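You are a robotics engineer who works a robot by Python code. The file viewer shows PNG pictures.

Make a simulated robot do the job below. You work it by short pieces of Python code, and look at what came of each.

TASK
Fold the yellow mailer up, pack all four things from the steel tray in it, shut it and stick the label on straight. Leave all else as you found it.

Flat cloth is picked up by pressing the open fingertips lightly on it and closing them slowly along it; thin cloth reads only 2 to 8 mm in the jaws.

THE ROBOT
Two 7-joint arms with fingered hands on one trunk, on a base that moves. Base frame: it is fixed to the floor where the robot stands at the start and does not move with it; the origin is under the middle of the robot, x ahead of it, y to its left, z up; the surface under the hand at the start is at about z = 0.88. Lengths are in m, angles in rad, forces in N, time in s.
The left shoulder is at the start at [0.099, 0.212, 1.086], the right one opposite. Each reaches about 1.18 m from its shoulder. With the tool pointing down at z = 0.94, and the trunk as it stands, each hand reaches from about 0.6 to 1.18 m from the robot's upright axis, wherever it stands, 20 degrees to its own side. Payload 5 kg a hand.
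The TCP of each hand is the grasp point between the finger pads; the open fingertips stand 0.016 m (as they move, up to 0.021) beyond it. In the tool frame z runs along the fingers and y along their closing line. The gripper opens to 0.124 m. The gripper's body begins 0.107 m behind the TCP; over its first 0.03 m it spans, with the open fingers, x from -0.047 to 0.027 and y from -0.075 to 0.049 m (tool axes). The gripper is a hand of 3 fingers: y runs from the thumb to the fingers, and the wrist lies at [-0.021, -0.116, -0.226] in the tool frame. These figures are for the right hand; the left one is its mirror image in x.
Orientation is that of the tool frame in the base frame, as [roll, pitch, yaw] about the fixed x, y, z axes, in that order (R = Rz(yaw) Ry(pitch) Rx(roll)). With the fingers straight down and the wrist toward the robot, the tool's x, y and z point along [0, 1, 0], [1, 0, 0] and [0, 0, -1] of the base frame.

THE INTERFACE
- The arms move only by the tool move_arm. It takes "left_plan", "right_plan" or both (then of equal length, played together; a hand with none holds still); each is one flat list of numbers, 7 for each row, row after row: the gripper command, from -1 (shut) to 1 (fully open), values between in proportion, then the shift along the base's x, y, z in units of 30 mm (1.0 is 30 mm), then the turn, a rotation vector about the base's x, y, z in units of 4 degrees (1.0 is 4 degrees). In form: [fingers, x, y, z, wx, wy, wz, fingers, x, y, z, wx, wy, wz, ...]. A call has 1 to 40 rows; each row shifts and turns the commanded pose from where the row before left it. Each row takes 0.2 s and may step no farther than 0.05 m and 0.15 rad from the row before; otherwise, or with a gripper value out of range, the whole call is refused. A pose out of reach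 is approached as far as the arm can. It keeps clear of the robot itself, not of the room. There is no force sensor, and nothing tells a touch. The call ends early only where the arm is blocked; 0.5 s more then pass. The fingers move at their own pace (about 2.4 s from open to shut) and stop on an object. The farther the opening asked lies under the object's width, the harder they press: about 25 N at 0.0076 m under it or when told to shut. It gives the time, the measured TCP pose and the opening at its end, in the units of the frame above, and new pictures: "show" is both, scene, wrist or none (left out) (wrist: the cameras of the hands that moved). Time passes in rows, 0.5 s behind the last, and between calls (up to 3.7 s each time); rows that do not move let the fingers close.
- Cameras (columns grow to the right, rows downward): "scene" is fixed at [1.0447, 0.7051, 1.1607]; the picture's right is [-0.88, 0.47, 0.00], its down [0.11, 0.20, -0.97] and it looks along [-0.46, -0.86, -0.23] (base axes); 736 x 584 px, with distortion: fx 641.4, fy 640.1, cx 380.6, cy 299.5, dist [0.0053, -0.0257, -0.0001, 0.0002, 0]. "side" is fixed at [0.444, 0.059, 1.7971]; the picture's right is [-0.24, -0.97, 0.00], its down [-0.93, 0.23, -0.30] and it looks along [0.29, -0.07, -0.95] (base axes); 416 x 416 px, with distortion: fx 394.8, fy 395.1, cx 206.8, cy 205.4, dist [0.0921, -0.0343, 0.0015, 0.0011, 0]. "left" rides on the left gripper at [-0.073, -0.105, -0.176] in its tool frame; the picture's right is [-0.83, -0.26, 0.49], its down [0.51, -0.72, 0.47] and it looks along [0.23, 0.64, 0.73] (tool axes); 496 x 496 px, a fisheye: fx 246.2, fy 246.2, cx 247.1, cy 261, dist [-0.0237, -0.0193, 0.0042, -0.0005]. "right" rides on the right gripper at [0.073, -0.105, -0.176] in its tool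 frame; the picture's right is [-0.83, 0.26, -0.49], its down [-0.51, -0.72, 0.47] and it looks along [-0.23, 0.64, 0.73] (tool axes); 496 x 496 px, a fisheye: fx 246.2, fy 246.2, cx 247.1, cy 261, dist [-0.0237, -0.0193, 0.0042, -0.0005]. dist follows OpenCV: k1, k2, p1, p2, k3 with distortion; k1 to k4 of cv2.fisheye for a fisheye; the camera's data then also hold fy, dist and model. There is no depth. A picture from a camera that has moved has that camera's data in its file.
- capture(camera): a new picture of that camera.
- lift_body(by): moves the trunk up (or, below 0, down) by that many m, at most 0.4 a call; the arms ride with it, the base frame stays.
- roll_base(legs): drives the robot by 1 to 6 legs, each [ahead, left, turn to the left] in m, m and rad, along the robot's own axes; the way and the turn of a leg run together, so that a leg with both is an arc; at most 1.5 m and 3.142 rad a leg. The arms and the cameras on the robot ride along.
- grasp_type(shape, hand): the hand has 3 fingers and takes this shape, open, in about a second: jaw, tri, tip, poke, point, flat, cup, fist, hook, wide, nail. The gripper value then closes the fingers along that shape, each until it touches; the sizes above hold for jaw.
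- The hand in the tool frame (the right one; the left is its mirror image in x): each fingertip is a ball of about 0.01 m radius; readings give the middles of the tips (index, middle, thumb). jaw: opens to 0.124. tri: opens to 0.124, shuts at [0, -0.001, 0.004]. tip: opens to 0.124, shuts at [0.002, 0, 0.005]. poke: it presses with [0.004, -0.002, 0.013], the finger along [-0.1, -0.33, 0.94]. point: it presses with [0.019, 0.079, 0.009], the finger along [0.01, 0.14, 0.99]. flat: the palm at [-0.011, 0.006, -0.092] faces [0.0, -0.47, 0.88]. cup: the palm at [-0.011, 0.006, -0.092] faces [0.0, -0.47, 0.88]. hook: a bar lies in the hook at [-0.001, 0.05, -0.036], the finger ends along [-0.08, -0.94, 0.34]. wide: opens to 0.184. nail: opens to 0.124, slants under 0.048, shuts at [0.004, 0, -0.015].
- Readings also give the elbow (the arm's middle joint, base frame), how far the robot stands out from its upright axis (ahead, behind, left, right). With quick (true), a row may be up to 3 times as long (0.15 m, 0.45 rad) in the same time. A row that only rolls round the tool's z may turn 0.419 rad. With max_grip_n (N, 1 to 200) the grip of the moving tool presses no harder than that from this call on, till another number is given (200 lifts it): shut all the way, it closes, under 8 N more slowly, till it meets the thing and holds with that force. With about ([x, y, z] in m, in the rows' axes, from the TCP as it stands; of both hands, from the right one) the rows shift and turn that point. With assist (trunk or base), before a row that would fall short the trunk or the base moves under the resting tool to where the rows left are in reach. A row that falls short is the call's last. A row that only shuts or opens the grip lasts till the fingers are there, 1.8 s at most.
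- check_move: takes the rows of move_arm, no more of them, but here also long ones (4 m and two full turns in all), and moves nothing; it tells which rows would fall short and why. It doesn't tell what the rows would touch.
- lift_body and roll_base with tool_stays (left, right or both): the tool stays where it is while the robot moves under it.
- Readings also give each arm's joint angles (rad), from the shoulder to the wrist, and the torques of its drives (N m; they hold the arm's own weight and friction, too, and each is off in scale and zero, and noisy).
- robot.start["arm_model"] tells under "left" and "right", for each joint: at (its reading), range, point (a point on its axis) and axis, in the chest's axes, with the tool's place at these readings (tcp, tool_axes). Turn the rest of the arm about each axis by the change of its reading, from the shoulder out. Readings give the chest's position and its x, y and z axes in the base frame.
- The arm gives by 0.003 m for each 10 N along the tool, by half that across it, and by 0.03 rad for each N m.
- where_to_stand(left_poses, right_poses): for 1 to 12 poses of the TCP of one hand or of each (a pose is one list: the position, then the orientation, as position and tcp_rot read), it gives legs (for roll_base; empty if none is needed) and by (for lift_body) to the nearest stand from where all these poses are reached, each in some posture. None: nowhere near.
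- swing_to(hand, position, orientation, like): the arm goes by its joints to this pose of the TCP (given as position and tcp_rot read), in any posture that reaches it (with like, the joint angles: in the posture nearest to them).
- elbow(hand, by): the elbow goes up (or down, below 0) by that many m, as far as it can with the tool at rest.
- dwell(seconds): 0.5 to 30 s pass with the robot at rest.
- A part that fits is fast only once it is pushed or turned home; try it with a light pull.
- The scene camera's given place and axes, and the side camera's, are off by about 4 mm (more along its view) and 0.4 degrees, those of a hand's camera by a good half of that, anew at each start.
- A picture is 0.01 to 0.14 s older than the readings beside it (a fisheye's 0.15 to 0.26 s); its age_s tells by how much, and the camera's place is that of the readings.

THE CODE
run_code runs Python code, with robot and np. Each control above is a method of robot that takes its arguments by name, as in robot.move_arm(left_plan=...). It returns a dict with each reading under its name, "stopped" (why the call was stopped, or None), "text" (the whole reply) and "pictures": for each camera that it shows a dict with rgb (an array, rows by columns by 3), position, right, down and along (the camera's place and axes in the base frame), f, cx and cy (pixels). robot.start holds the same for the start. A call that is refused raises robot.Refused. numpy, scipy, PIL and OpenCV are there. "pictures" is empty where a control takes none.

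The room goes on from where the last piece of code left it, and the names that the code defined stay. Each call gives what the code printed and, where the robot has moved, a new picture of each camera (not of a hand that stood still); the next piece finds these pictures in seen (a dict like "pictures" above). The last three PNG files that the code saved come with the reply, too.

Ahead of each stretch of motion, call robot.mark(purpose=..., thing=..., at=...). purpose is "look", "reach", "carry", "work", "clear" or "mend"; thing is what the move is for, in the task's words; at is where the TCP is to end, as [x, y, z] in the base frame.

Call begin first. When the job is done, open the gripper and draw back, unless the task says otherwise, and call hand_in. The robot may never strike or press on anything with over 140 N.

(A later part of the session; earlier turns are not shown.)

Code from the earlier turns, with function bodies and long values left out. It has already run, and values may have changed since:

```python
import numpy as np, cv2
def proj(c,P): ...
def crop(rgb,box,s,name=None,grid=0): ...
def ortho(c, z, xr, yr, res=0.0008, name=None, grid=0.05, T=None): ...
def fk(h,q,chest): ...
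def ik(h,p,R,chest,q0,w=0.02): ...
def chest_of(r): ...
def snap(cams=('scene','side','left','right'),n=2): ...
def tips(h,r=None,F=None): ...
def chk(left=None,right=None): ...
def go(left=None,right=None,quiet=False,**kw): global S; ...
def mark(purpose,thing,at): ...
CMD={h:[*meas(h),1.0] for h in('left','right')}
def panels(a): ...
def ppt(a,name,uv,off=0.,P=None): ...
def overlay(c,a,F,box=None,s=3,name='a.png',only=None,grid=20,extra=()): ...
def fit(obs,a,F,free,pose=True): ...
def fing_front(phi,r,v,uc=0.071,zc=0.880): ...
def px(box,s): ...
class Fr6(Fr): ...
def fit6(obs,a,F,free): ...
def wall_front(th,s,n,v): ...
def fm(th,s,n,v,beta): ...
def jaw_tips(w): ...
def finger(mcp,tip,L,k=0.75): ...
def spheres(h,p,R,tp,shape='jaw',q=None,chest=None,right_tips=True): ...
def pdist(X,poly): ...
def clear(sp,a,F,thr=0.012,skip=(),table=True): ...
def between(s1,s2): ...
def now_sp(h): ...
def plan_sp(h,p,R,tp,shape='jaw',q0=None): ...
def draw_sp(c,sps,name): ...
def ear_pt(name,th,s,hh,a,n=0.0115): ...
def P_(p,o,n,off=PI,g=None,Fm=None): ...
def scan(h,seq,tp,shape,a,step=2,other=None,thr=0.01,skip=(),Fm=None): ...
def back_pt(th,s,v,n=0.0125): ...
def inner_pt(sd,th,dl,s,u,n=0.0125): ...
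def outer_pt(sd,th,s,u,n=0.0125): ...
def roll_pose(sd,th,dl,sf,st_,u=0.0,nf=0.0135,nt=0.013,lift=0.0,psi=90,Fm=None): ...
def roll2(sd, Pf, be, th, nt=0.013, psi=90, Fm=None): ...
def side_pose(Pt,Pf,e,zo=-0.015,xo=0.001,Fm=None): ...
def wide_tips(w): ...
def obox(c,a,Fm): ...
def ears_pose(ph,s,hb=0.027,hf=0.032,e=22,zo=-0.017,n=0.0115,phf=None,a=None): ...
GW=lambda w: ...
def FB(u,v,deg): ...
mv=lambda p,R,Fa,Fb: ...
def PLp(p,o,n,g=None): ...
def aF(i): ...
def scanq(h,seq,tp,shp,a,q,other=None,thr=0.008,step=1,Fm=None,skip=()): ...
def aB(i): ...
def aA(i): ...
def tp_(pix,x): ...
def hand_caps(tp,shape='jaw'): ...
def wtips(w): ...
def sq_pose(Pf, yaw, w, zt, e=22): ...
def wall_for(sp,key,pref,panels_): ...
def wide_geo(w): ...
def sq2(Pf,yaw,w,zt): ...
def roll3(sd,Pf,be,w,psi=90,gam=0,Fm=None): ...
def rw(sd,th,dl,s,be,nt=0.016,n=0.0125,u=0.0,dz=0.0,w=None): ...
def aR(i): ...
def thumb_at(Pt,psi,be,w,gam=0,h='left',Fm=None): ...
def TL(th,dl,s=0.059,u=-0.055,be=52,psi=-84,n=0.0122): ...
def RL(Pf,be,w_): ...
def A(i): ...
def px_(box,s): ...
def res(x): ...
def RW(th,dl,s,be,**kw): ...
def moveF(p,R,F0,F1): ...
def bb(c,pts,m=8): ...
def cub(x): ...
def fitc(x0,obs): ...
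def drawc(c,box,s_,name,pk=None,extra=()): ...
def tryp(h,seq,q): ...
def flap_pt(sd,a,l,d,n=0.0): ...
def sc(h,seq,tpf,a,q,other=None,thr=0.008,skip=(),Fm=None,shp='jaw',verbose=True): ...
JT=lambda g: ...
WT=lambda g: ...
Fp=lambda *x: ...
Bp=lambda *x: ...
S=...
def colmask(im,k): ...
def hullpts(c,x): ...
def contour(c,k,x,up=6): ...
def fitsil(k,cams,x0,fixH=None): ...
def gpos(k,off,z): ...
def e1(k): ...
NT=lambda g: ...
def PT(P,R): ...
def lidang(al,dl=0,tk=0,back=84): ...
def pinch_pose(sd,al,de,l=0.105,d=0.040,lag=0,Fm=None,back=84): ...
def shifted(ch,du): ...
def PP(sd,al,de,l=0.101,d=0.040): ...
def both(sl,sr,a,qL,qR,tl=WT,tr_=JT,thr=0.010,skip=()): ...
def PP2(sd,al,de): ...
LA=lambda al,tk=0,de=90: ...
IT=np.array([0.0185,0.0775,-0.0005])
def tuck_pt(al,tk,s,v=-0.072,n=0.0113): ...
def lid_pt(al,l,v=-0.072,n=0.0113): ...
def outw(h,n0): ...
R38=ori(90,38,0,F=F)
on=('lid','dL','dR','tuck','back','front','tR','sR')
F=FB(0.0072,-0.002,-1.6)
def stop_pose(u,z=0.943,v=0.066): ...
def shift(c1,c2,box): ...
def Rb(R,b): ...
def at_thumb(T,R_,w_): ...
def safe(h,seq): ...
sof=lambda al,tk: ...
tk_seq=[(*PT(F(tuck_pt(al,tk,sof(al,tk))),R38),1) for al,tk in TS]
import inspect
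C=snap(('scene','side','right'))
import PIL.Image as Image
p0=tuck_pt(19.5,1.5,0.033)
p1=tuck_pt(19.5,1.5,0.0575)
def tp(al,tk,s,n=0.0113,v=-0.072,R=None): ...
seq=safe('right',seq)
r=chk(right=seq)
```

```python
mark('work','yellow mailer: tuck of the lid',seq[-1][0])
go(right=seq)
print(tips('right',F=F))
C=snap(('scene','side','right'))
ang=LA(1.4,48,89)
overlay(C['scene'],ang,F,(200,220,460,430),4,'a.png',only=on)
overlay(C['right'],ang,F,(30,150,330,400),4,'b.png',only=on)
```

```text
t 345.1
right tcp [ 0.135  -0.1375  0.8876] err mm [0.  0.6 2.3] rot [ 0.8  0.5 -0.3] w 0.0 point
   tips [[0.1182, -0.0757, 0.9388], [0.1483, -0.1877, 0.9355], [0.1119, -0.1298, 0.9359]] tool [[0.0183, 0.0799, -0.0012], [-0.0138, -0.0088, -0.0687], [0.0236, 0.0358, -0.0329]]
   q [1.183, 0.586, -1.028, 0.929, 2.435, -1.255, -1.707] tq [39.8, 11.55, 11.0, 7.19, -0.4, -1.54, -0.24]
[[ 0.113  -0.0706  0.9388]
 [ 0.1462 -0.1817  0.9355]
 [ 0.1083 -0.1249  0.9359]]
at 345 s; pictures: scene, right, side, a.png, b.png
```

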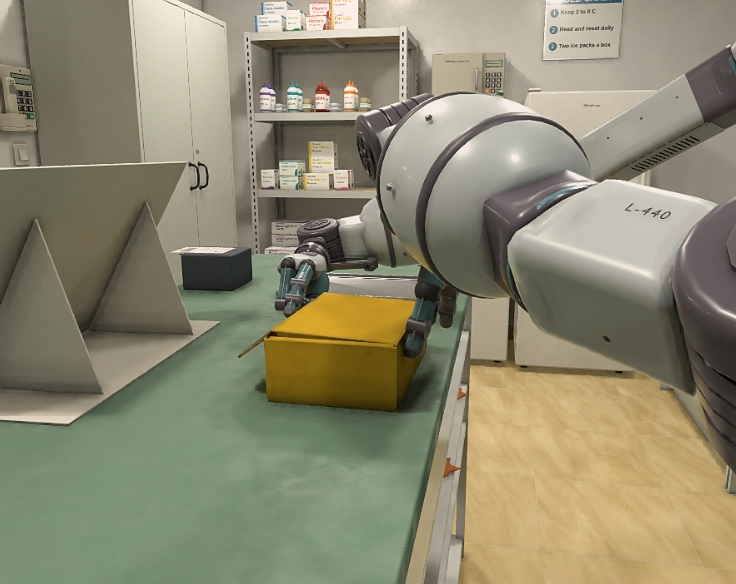

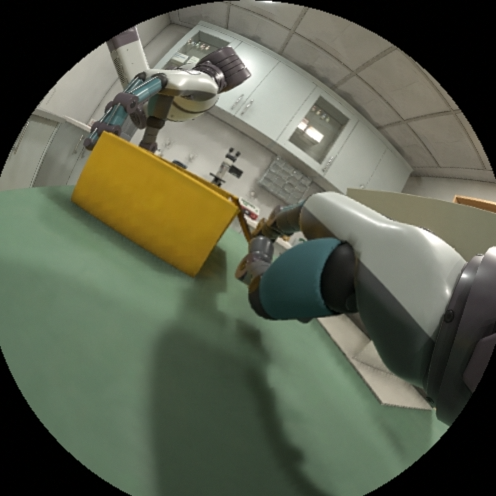

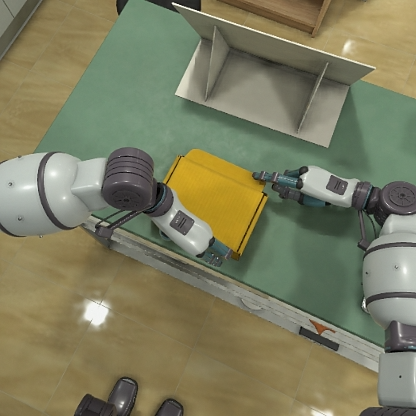

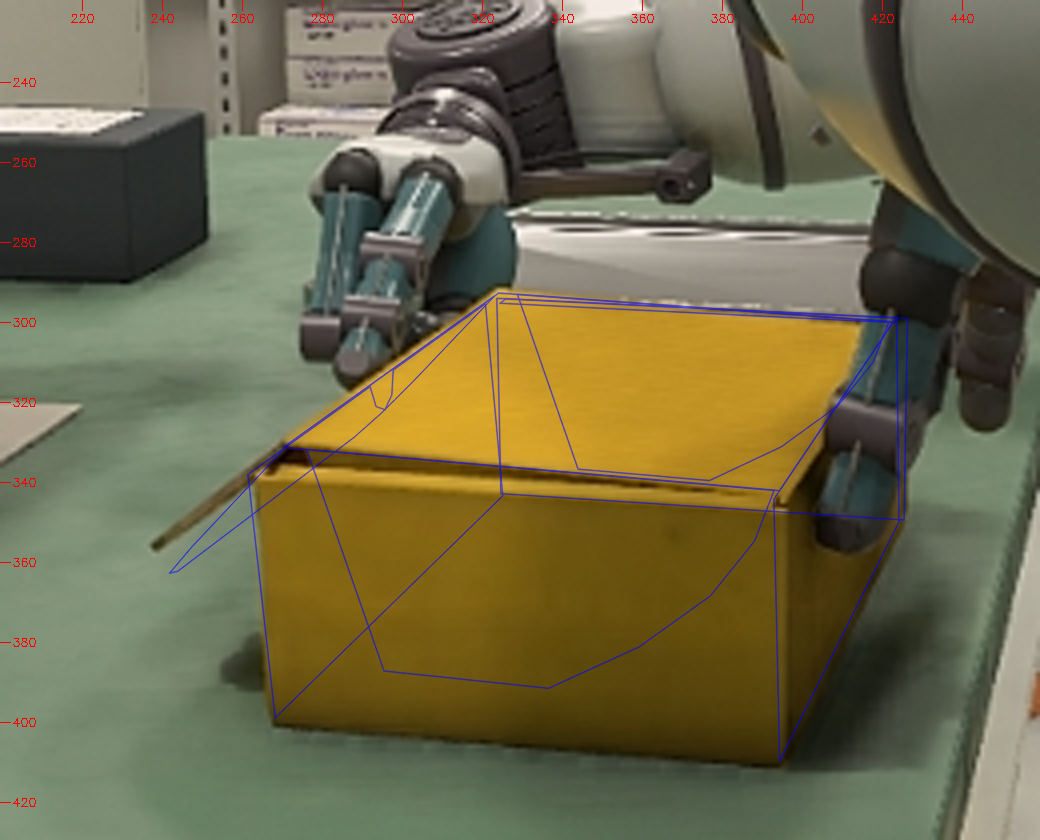

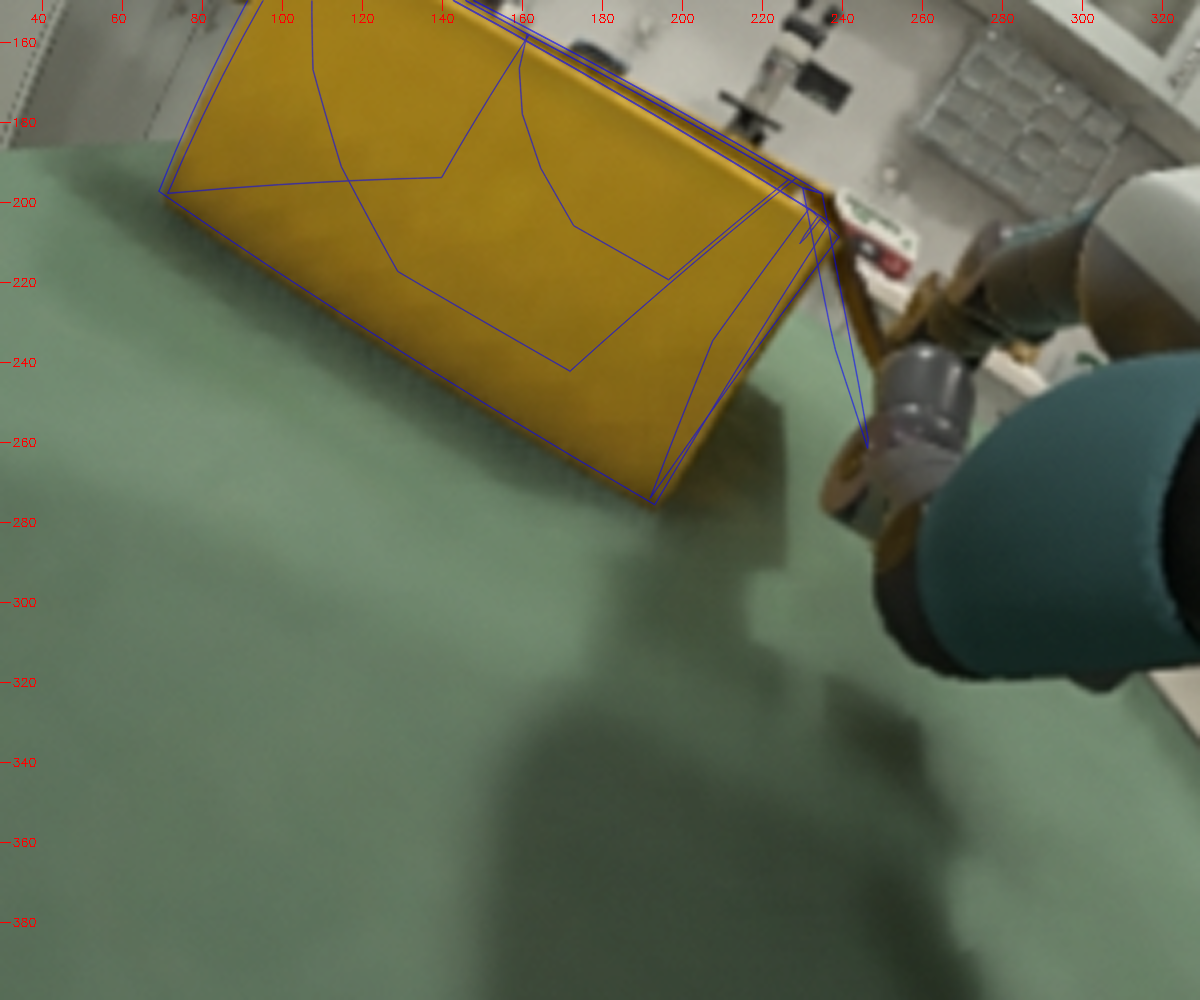

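```python
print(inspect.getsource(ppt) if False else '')
for tk in (36,38,40,42):
    for al in (1.0,1.5,2.0):
        P=[Fp(*tuck_pt(al,tk,0.067,v,0)) for v in (0.08,)]+[Fp(*tuck_pt(al,tk,0.0,0.098,0))]
        print(al,tk,[np.round(proj(C['scene'],p),1) for p in P])
crop(C['scene']['rgb'],(225,285,345,375),9,'a.png',10)
print(tuck_pt(1.4,48,sof(1.4,48)), tuck_pt(1.4,40,0.0475))
ortho(C['side'],0.955,(-0.12,0.18),(-0.16,0.16),0.0004,'b.png',0.02,T=F)
```

```text
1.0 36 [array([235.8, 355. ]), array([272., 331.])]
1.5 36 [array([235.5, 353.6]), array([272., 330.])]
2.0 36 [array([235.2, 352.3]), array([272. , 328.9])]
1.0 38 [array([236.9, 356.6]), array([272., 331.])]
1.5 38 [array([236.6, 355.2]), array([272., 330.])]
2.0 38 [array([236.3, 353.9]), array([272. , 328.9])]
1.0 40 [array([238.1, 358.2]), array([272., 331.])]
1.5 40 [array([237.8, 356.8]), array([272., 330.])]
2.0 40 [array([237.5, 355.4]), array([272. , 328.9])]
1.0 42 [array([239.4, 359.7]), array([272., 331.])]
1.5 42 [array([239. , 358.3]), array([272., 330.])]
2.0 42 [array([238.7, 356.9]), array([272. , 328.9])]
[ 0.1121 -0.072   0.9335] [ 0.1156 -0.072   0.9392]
at 345 s; pictures: a.png, b.png
```

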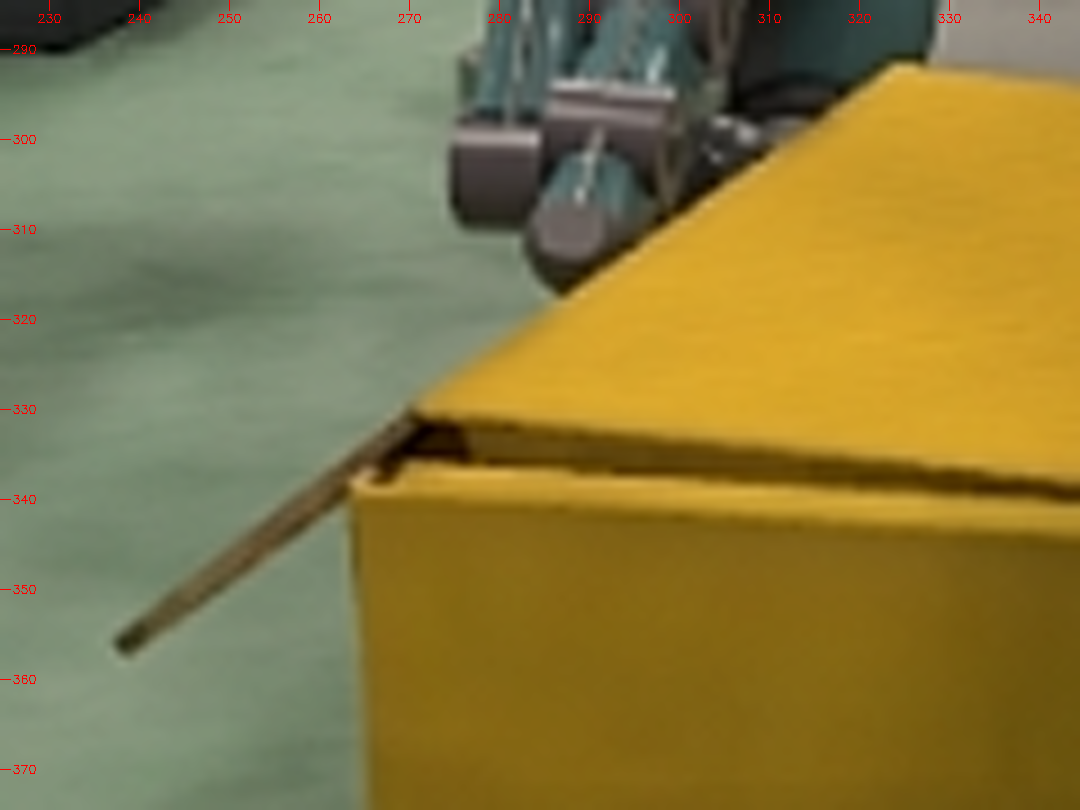

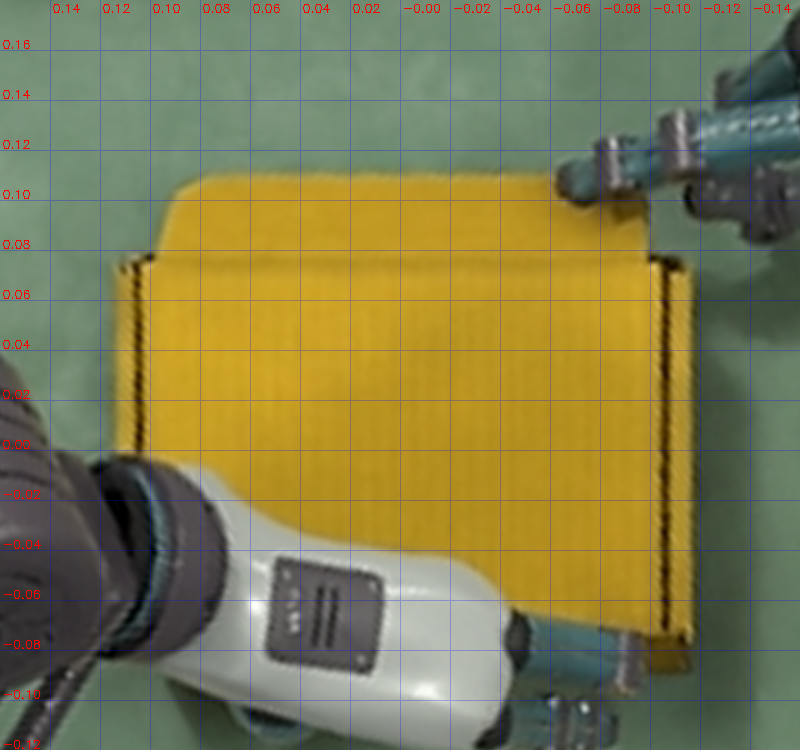

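```python
def tp2(al,tk,n=0.0085,ds=0.0): return tp(al,tk,sof(al,tk)+ds,n)
seq=[(tp2(2.6,60,0.0105),R38,1),(tp2(5,71,0.0095),R38,1),(tp2(9,80,0.009),R38,1)]
seq=safe('right',seq)
r=chk(right=seq)
mark('work','yellow mailer: tuck of the lid',seq[-1][0])
go(right=seq)
print(tips('right',F=F), tuck_pt(9,80,sof(9,80)))
C=snap(('scene','side','right'))
ang=LA(9,80,89)
overlay(C['scene'],ang,F,(200,220,460,430),4,'a.png',only=on)
overlay(C['right'],ang,F,(30,100,330,350),4,'b.png',only=on)
```

```text
check: every row is in reach
right fingertips at the last pose, as now bent (base frame): [[0.728, -0.12, 0.943], [0.682, -0.228, 0.942], [0.691, -0.159, 0.942]]
t 346.4
right tcp [ 0.1156 -0.1402  0.893 ] err mm [ 0.4 -2.6  0.3] rot [ 0.1  0.5 -0.8] w 0.1189 point
   tips [[0.101, -0.0832, 0.9353], [0.1285, -0.1899, 0.9415], [0.0927, -0.1317, 0.9412]] tool [[0.0166, 0.0705, 0.0017], [-0.0138, -0.0088, -0.0687], [0.0236, 0.0358, -0.0329]]
   q [1.15, 0.641, -1.019, 1.045, 2.421, -1.199, -1.663] tq [41.36, 10.42, 13.56, 10.81, 1.07, -3.09, -0.18]
[[ 0.096  -0.0786  0.9353]
 [ 0.1265 -0.1844  0.9415]
 [ 0.089  -0.1273  0.9412]] [ 0.0945 -0.072   0.9416]
at 346 s; pictures: scene, right, side, a.png, b.png
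```

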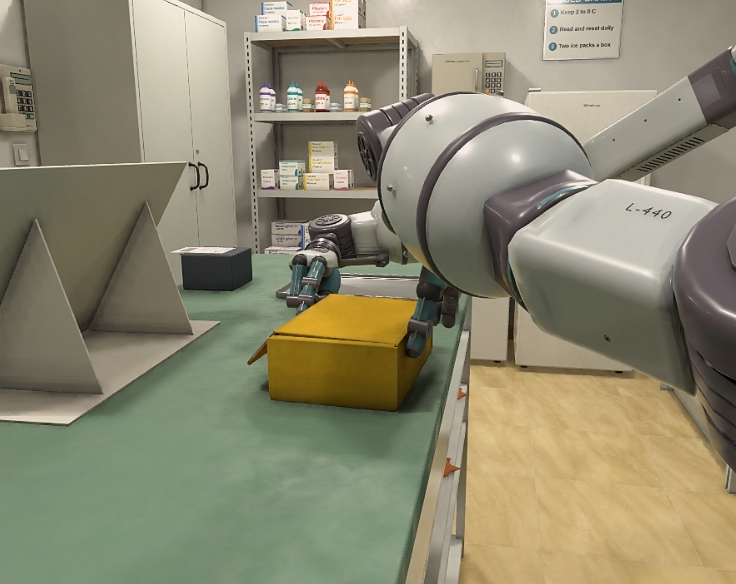

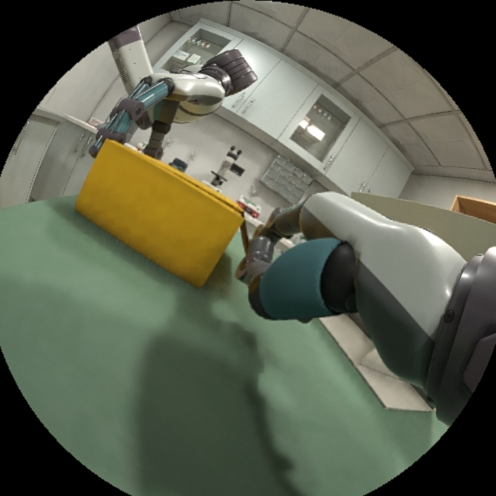

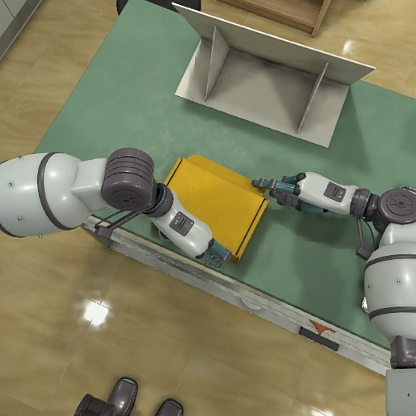

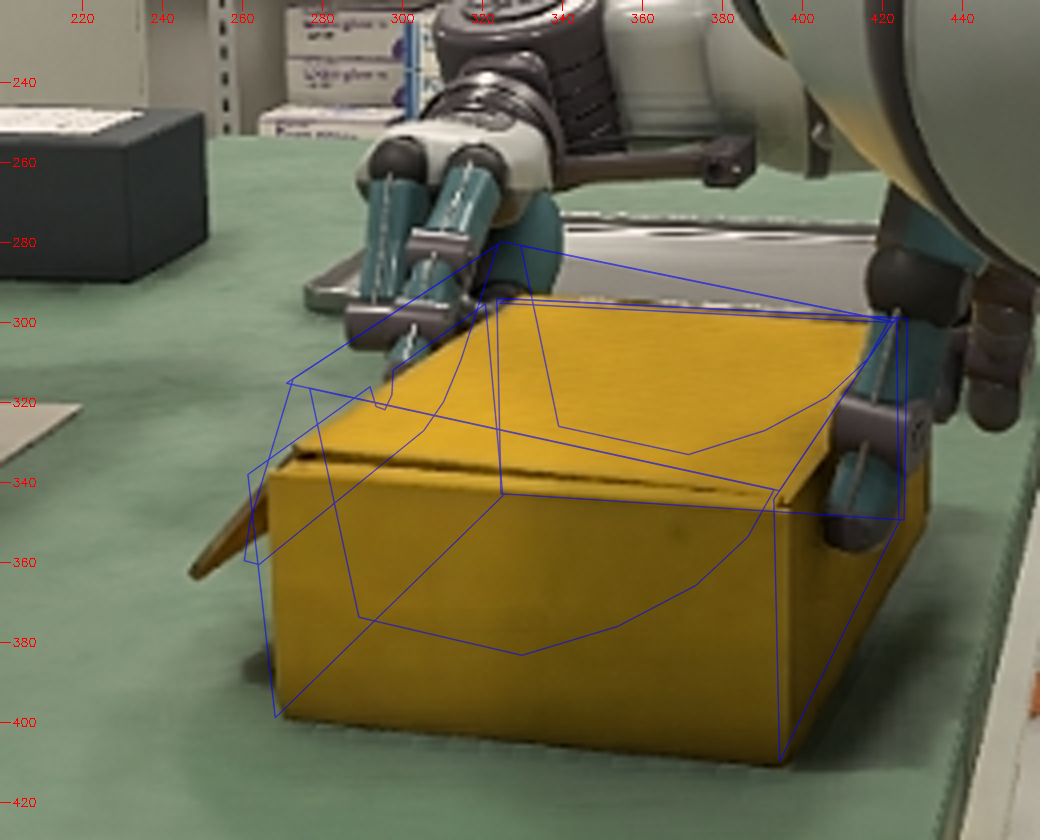

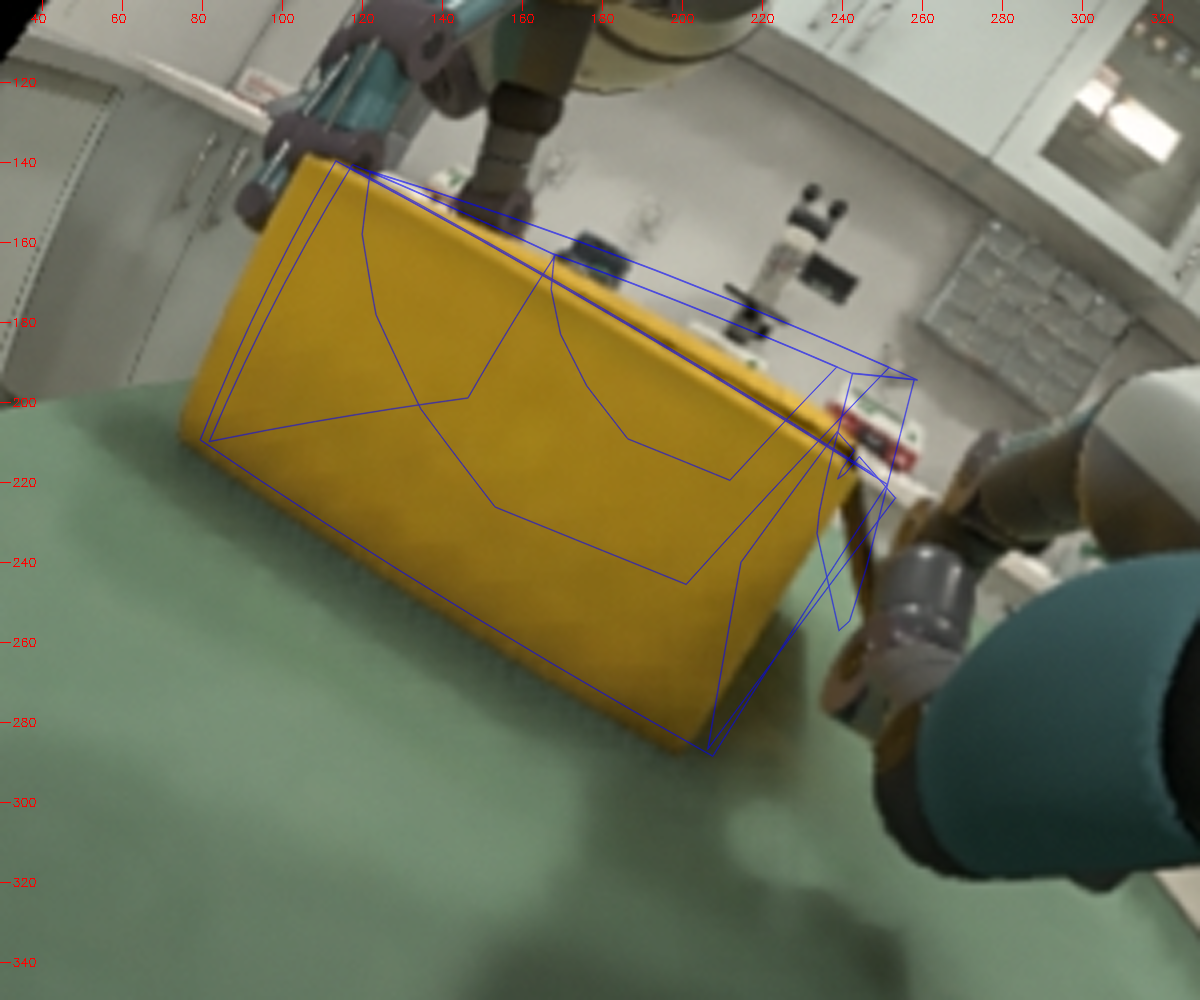

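```python
print(S['text'][:900])
print(tips('left',F=F))
ortho(C['side'],0.955,(-0.12,0.18),(-0.16,0.16),0.0004,'b.png',0.02,T=F)
crop(C['scene']['rgb'],(225,275,345,375),9,'a.png',10)
crop(C['right']['rgb'],(190,170,330,310),7,'c.png',10)
```

```text
time_s: 346.4
left_position: [0.6272, 0.0496, 0.9419]
left_tcp_rot: [3.139, -0.102, -0.816]
left_grip_width: 0.123
left_shape: wide
left_fingertips: [[-0.008, 0.0701, 0.0038], [0.0131, 0.0705, 0.005], [-0.0008, -0.0721, 0.0033]]
left_joint angles: [1.1, 0.641, -1.021, 1.943, 1.368, -1.239, -0.705]
left_joint torques: [37.58, 9.02, 19.52, 6.59, -1.0, 2.5, 0.13]
left_elbow: [0.7514, 0.5639, 1.0802]
right_position: [0.7023, -0.1829, 0.893]
right_tcp_rot: [2.476, -0.009, 2.44]
right_grip_width: 0.1189
right_shape: point
right_fingertips: [[0.0166, 0.0705, 0.0017], [-0.0138, -0.0088, -0.0687], [0.0236, 0.0358, -0.0329]]
right_joint angles: [1.15, 0.641, -1.019, 1.045, 2.421, -1.199, -1.663]
right_joint torques: [41.36, 10.42, 13.56, 10.81, 1.07, -3.09, -0.18]
right_elbow: [0.1819, -0.1895, 1.0968]
right joints allow a turn about the tool's z of: [1.222, -1.571]
trunk travel left (down, up): [
[[-0.1108 -0.0748  0.9375]
 [-0.0898 -0.0776  0.9384]
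 [-0.0874  0.0657  0.9383]]
at 346 s; pictures: b.png, a.png, c.png
```

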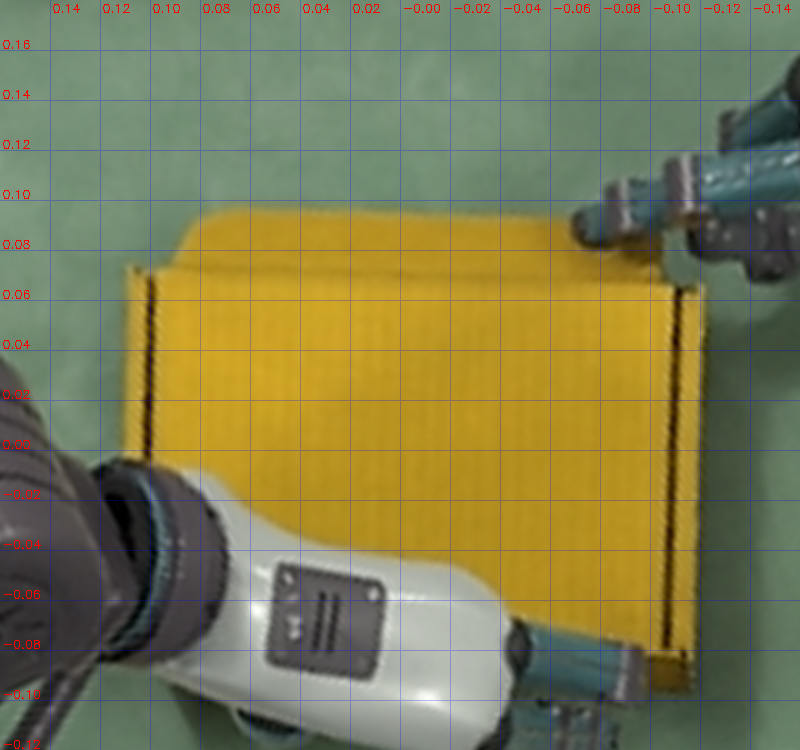

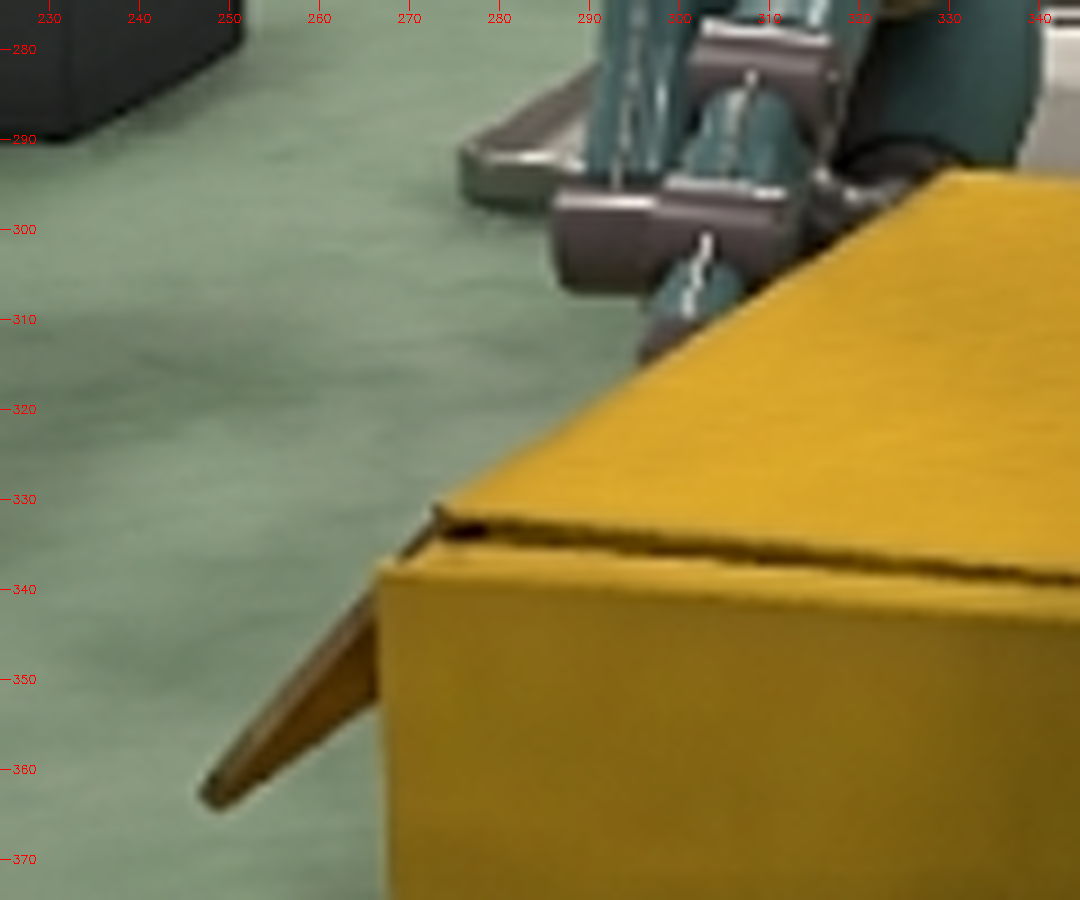

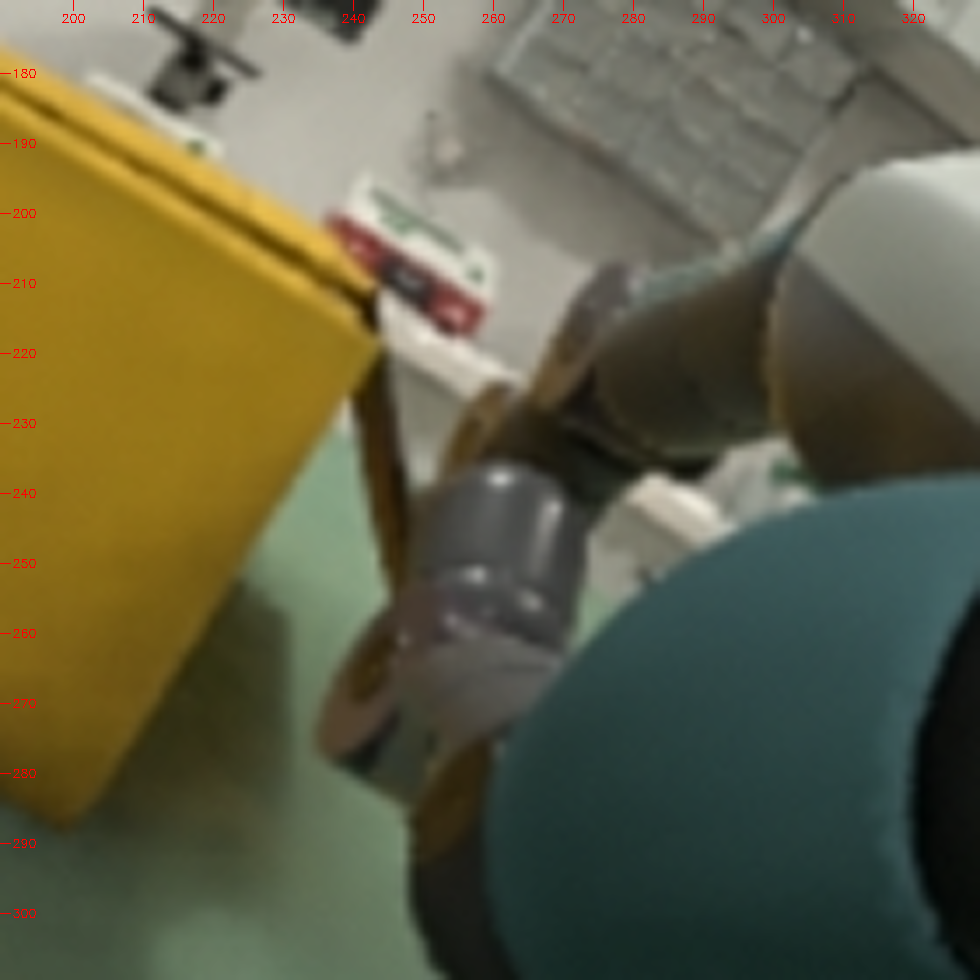

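```python
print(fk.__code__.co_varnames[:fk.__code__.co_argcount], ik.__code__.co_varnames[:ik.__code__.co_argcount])
ch=chest_of(S)
def jac(h,q,ch,pt):
    o=fk(h,q,ch); p,R=o[0],o[1]
    P=p+R@pt; J=np.zeros((3,7))
    for i in range(7):
        q2=np.array(q,float); q2[i]+=1e-5
        o2=fk(h,q2,ch); J[:,i]=(o2[0]+o2[1]@pt-P)/1e-5
    return J
qL=np.array(S['left_joint angles'])
dt=np.array(S['left_joint torques'])-np.array([32.7, 8.18, 15.47, 9.09, 0.53, 1.51, 0.02])
RF=np.array([Fp(1,0,0)-Fp(0,0,0),Fp(0,1,0)-Fp(0,0,0),[0,0,1]]).T
for pt in ([0.013,0.07,0.005],[0.009,0.035,0.005],[0,0,0]):
    J=jac('left',qL,ch,np.array(pt))
    f,res,_,_=np.linalg.lstsq(J.T,dt,rcond=None)
    print(pt,RF.T@f,np.round(J.T@f-dt,2))
```

```text
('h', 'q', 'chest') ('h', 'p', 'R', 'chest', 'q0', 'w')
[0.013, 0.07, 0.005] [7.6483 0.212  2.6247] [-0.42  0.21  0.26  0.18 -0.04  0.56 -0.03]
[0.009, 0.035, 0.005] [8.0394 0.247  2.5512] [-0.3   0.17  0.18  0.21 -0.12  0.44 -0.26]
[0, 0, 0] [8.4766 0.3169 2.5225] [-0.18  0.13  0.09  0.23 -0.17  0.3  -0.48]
at 346 s; pictures: none, as the robot has not moved
```

```python
def tipF(u,z,v=-0.072,R=None):
    R=R38 if R is None else R
    return PT(Fp(u,v,z),R)[0]
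cur=RF.T@(CMD['right'][0]+CMD['right'][1]@IT-Fp(0,0,0)); print(cur)
seq=[(tipF(0.0895,0.9355),R38,1),(tipF(0.0855,0.9325),R38,1),(tipF(0.0815,0.9335),R38,1)]
mark('work','yellow mailer: tuck of the lid',seq[-1][0])
go(right=seq)
print(tips('right',F=F)); print(tips('left',F=F)); print(S['left_joint torques'],S['left_position'])
C=snap(('scene','side','right'))
ortho(C['side'],0.955,(-0.12,0.18),(-0.16,0.16),0.0004,'b.png',0.02,T=F)
crop(C['scene']['rgb'],(225,275,345,375),9,'a.png',10)
crop(C['right']['rgb'],(190,170,330,310),7,'c.png',10)
```

```text
[ 0.0923 -0.072   0.9409]
t 347.5
right tcp [ 0.107  -0.1424  0.8877] err mm [ 2.7 -5.2  2.3] rot [ 0.3  1.  -1.7] w 0.1189 point
   tips [[0.0932, -0.0805, 0.9377], [0.1196, -0.1925, 0.9359], [0.0846, -0.1338, 0.9361]] tool [[0.0173, 0.0789, -0.001], [-0.0138, -0.0088, -0.0687], [0.0236, 0.0358, -0.0329]]
   q [1.124, 0.656, -1.009, 1.075, 2.423, -1.178, -1.658] tq [37.04, 10.99, 11.47, 12.68, 0.61, -4.63, -0.26]
[[ 0.0882 -0.0761  0.9377]
 [ 0.1177 -0.1873  0.9359]
 [ 0.0811 -0.1296  0.9361]]
[[-0.1124 -0.0737  0.937 ]
 [-0.0899 -0.0774  0.9384]
 [-0.0881  0.0661  0.9399]]
[38.82, 8.98, 19.73, 4.96, -1.88, 3.27, 0.17] [0.6269, 0.0511, 0.9415]
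at 348 s; pictures: scene, right, side, b.png, a.png, c.png
```

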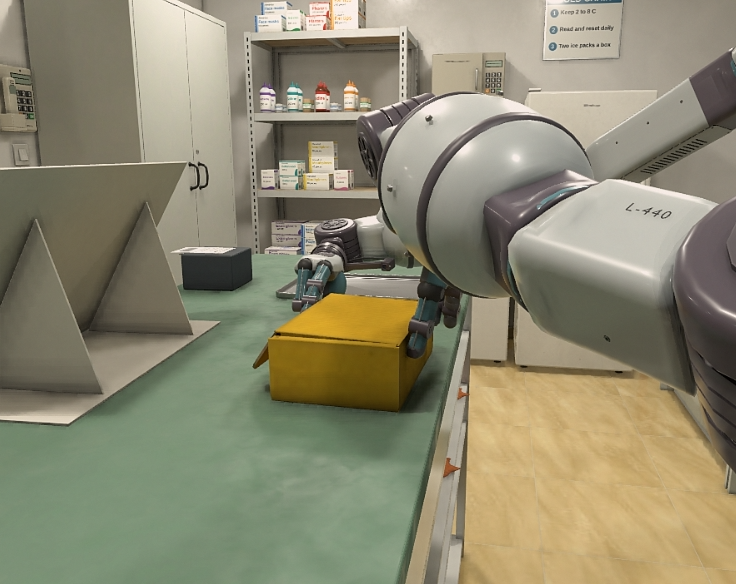

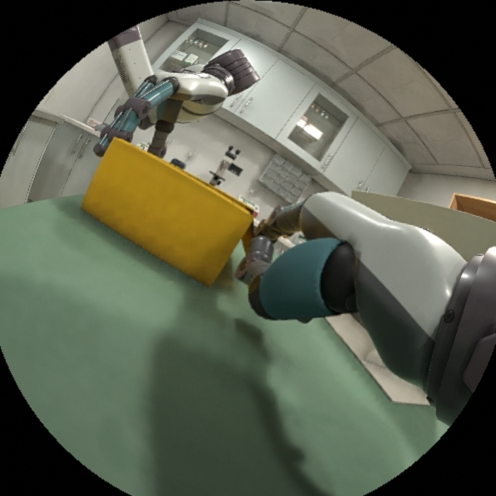

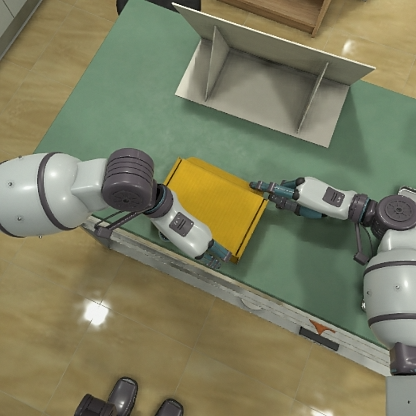

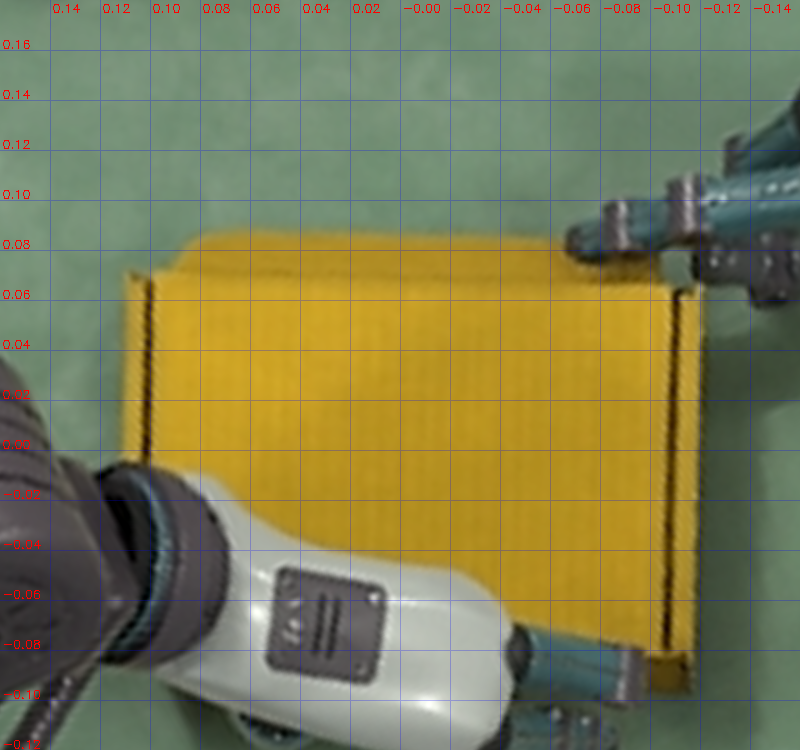

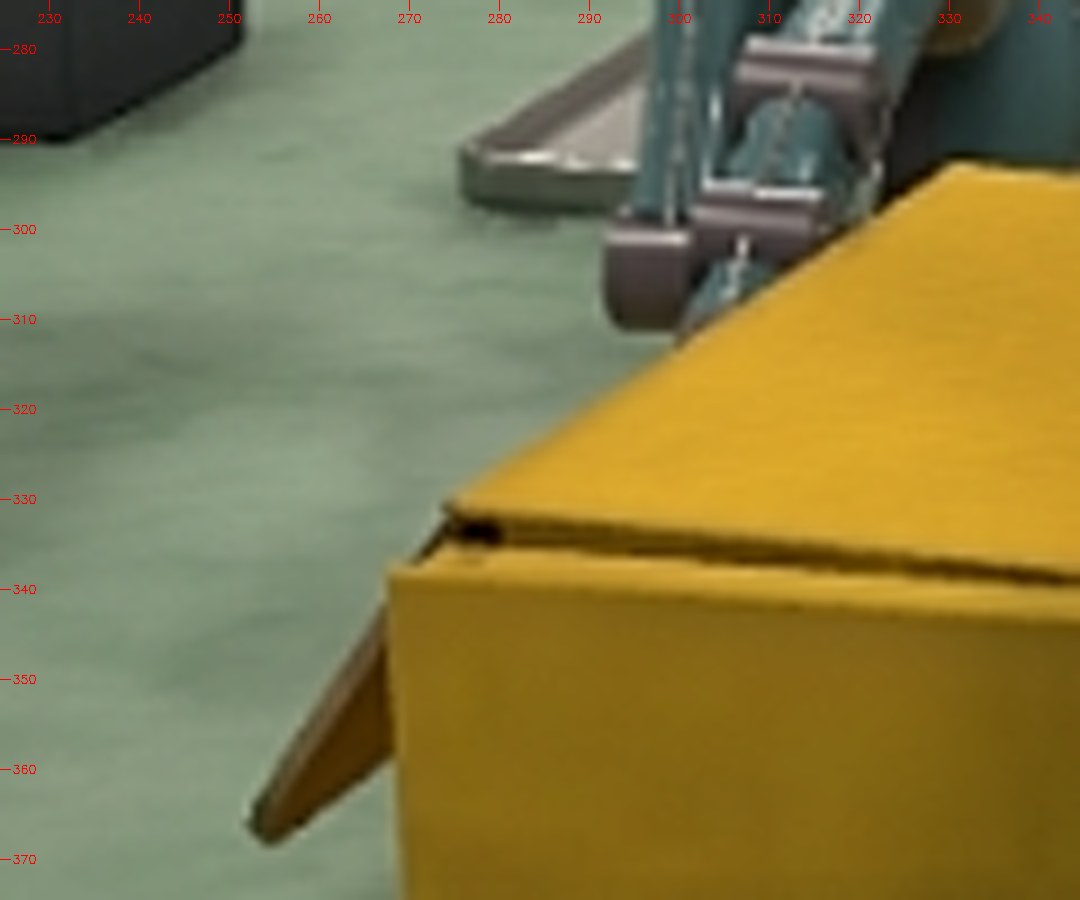

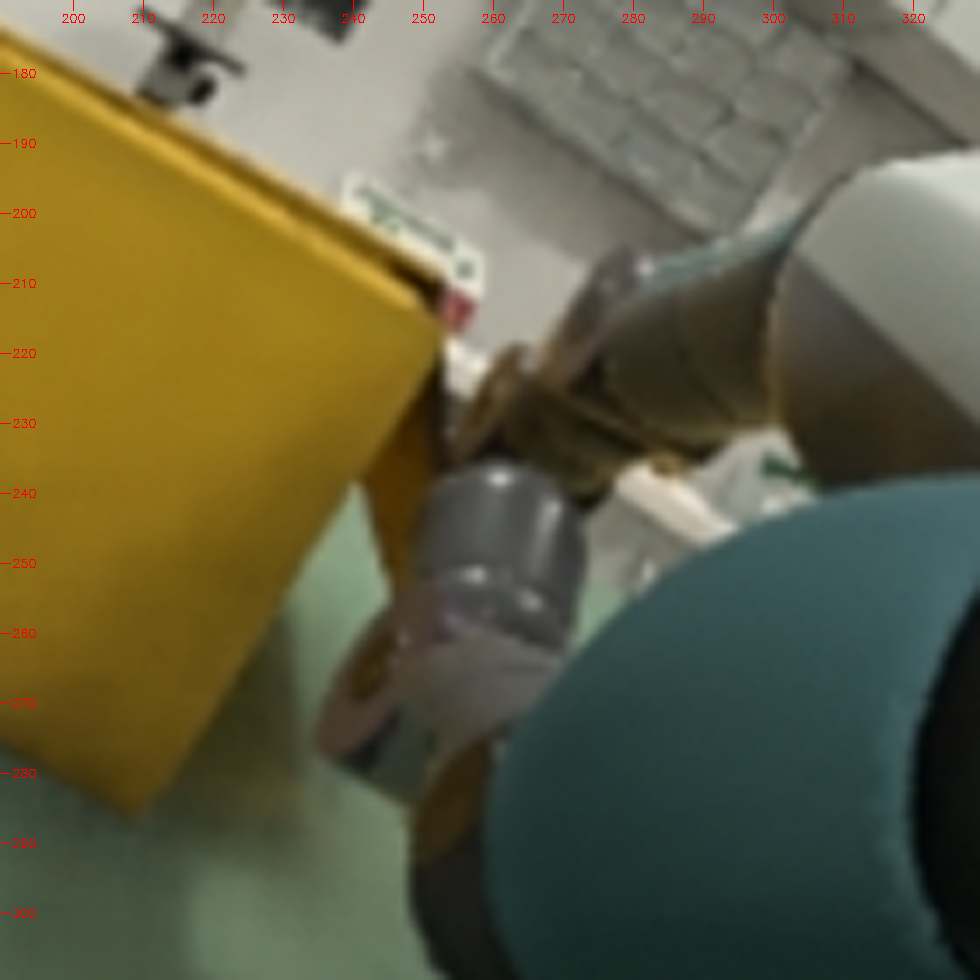

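```python
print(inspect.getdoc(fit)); 
import glob
src=''.join(open(f).read() for f in sorted(glob.glob('/workdir/runs/start0/lib*.py')))
i=src.find('def fit('); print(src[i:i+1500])
i=src.find('def ppt('); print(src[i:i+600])
Image.fromarray(C['scene']['rgb']).crop((235,280,445,420)).resize((1260,840),Image.BICUBIC).save('a.png')
crop(C['scene']['rgb'],(235,280,445,420),6,'a.png',10)
crop(C['right']['rgb'],(60,120,280,300),5,'b.png',10)
```

```text
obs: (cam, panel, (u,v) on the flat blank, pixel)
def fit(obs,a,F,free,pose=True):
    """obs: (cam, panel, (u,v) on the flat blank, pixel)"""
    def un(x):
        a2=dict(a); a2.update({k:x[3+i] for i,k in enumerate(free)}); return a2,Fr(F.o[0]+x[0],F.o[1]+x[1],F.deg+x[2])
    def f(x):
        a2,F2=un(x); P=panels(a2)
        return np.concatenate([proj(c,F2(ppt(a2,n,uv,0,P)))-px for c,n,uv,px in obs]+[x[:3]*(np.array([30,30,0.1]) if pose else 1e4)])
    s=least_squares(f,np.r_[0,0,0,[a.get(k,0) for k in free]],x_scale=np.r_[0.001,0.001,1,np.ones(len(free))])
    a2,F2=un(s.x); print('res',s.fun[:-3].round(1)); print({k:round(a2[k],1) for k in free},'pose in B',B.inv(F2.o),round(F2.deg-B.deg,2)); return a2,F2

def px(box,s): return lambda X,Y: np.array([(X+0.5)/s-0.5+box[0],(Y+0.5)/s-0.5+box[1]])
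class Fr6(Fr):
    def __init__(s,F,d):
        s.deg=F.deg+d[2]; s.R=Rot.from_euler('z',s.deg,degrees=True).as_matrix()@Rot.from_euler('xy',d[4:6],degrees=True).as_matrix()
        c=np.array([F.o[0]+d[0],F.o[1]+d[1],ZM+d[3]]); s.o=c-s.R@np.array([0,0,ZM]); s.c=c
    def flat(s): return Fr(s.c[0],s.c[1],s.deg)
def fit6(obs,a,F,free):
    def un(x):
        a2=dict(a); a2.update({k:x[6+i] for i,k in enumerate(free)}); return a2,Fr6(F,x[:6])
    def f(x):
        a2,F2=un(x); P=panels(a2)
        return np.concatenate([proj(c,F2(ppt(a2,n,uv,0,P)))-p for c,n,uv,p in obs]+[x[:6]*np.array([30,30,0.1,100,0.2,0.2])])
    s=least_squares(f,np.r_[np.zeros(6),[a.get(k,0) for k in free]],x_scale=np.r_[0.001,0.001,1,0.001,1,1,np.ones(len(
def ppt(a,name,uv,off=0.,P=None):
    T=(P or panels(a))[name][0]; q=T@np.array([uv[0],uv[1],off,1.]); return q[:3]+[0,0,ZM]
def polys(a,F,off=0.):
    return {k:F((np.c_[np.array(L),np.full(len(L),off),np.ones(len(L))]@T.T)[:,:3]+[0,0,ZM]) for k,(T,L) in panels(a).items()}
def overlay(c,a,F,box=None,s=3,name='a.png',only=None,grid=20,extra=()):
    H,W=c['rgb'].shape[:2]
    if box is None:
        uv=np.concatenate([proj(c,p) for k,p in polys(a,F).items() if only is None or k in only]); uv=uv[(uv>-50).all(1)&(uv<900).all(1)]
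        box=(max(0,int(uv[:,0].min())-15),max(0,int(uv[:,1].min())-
at 348 s; pictures: a.png, b.png
```

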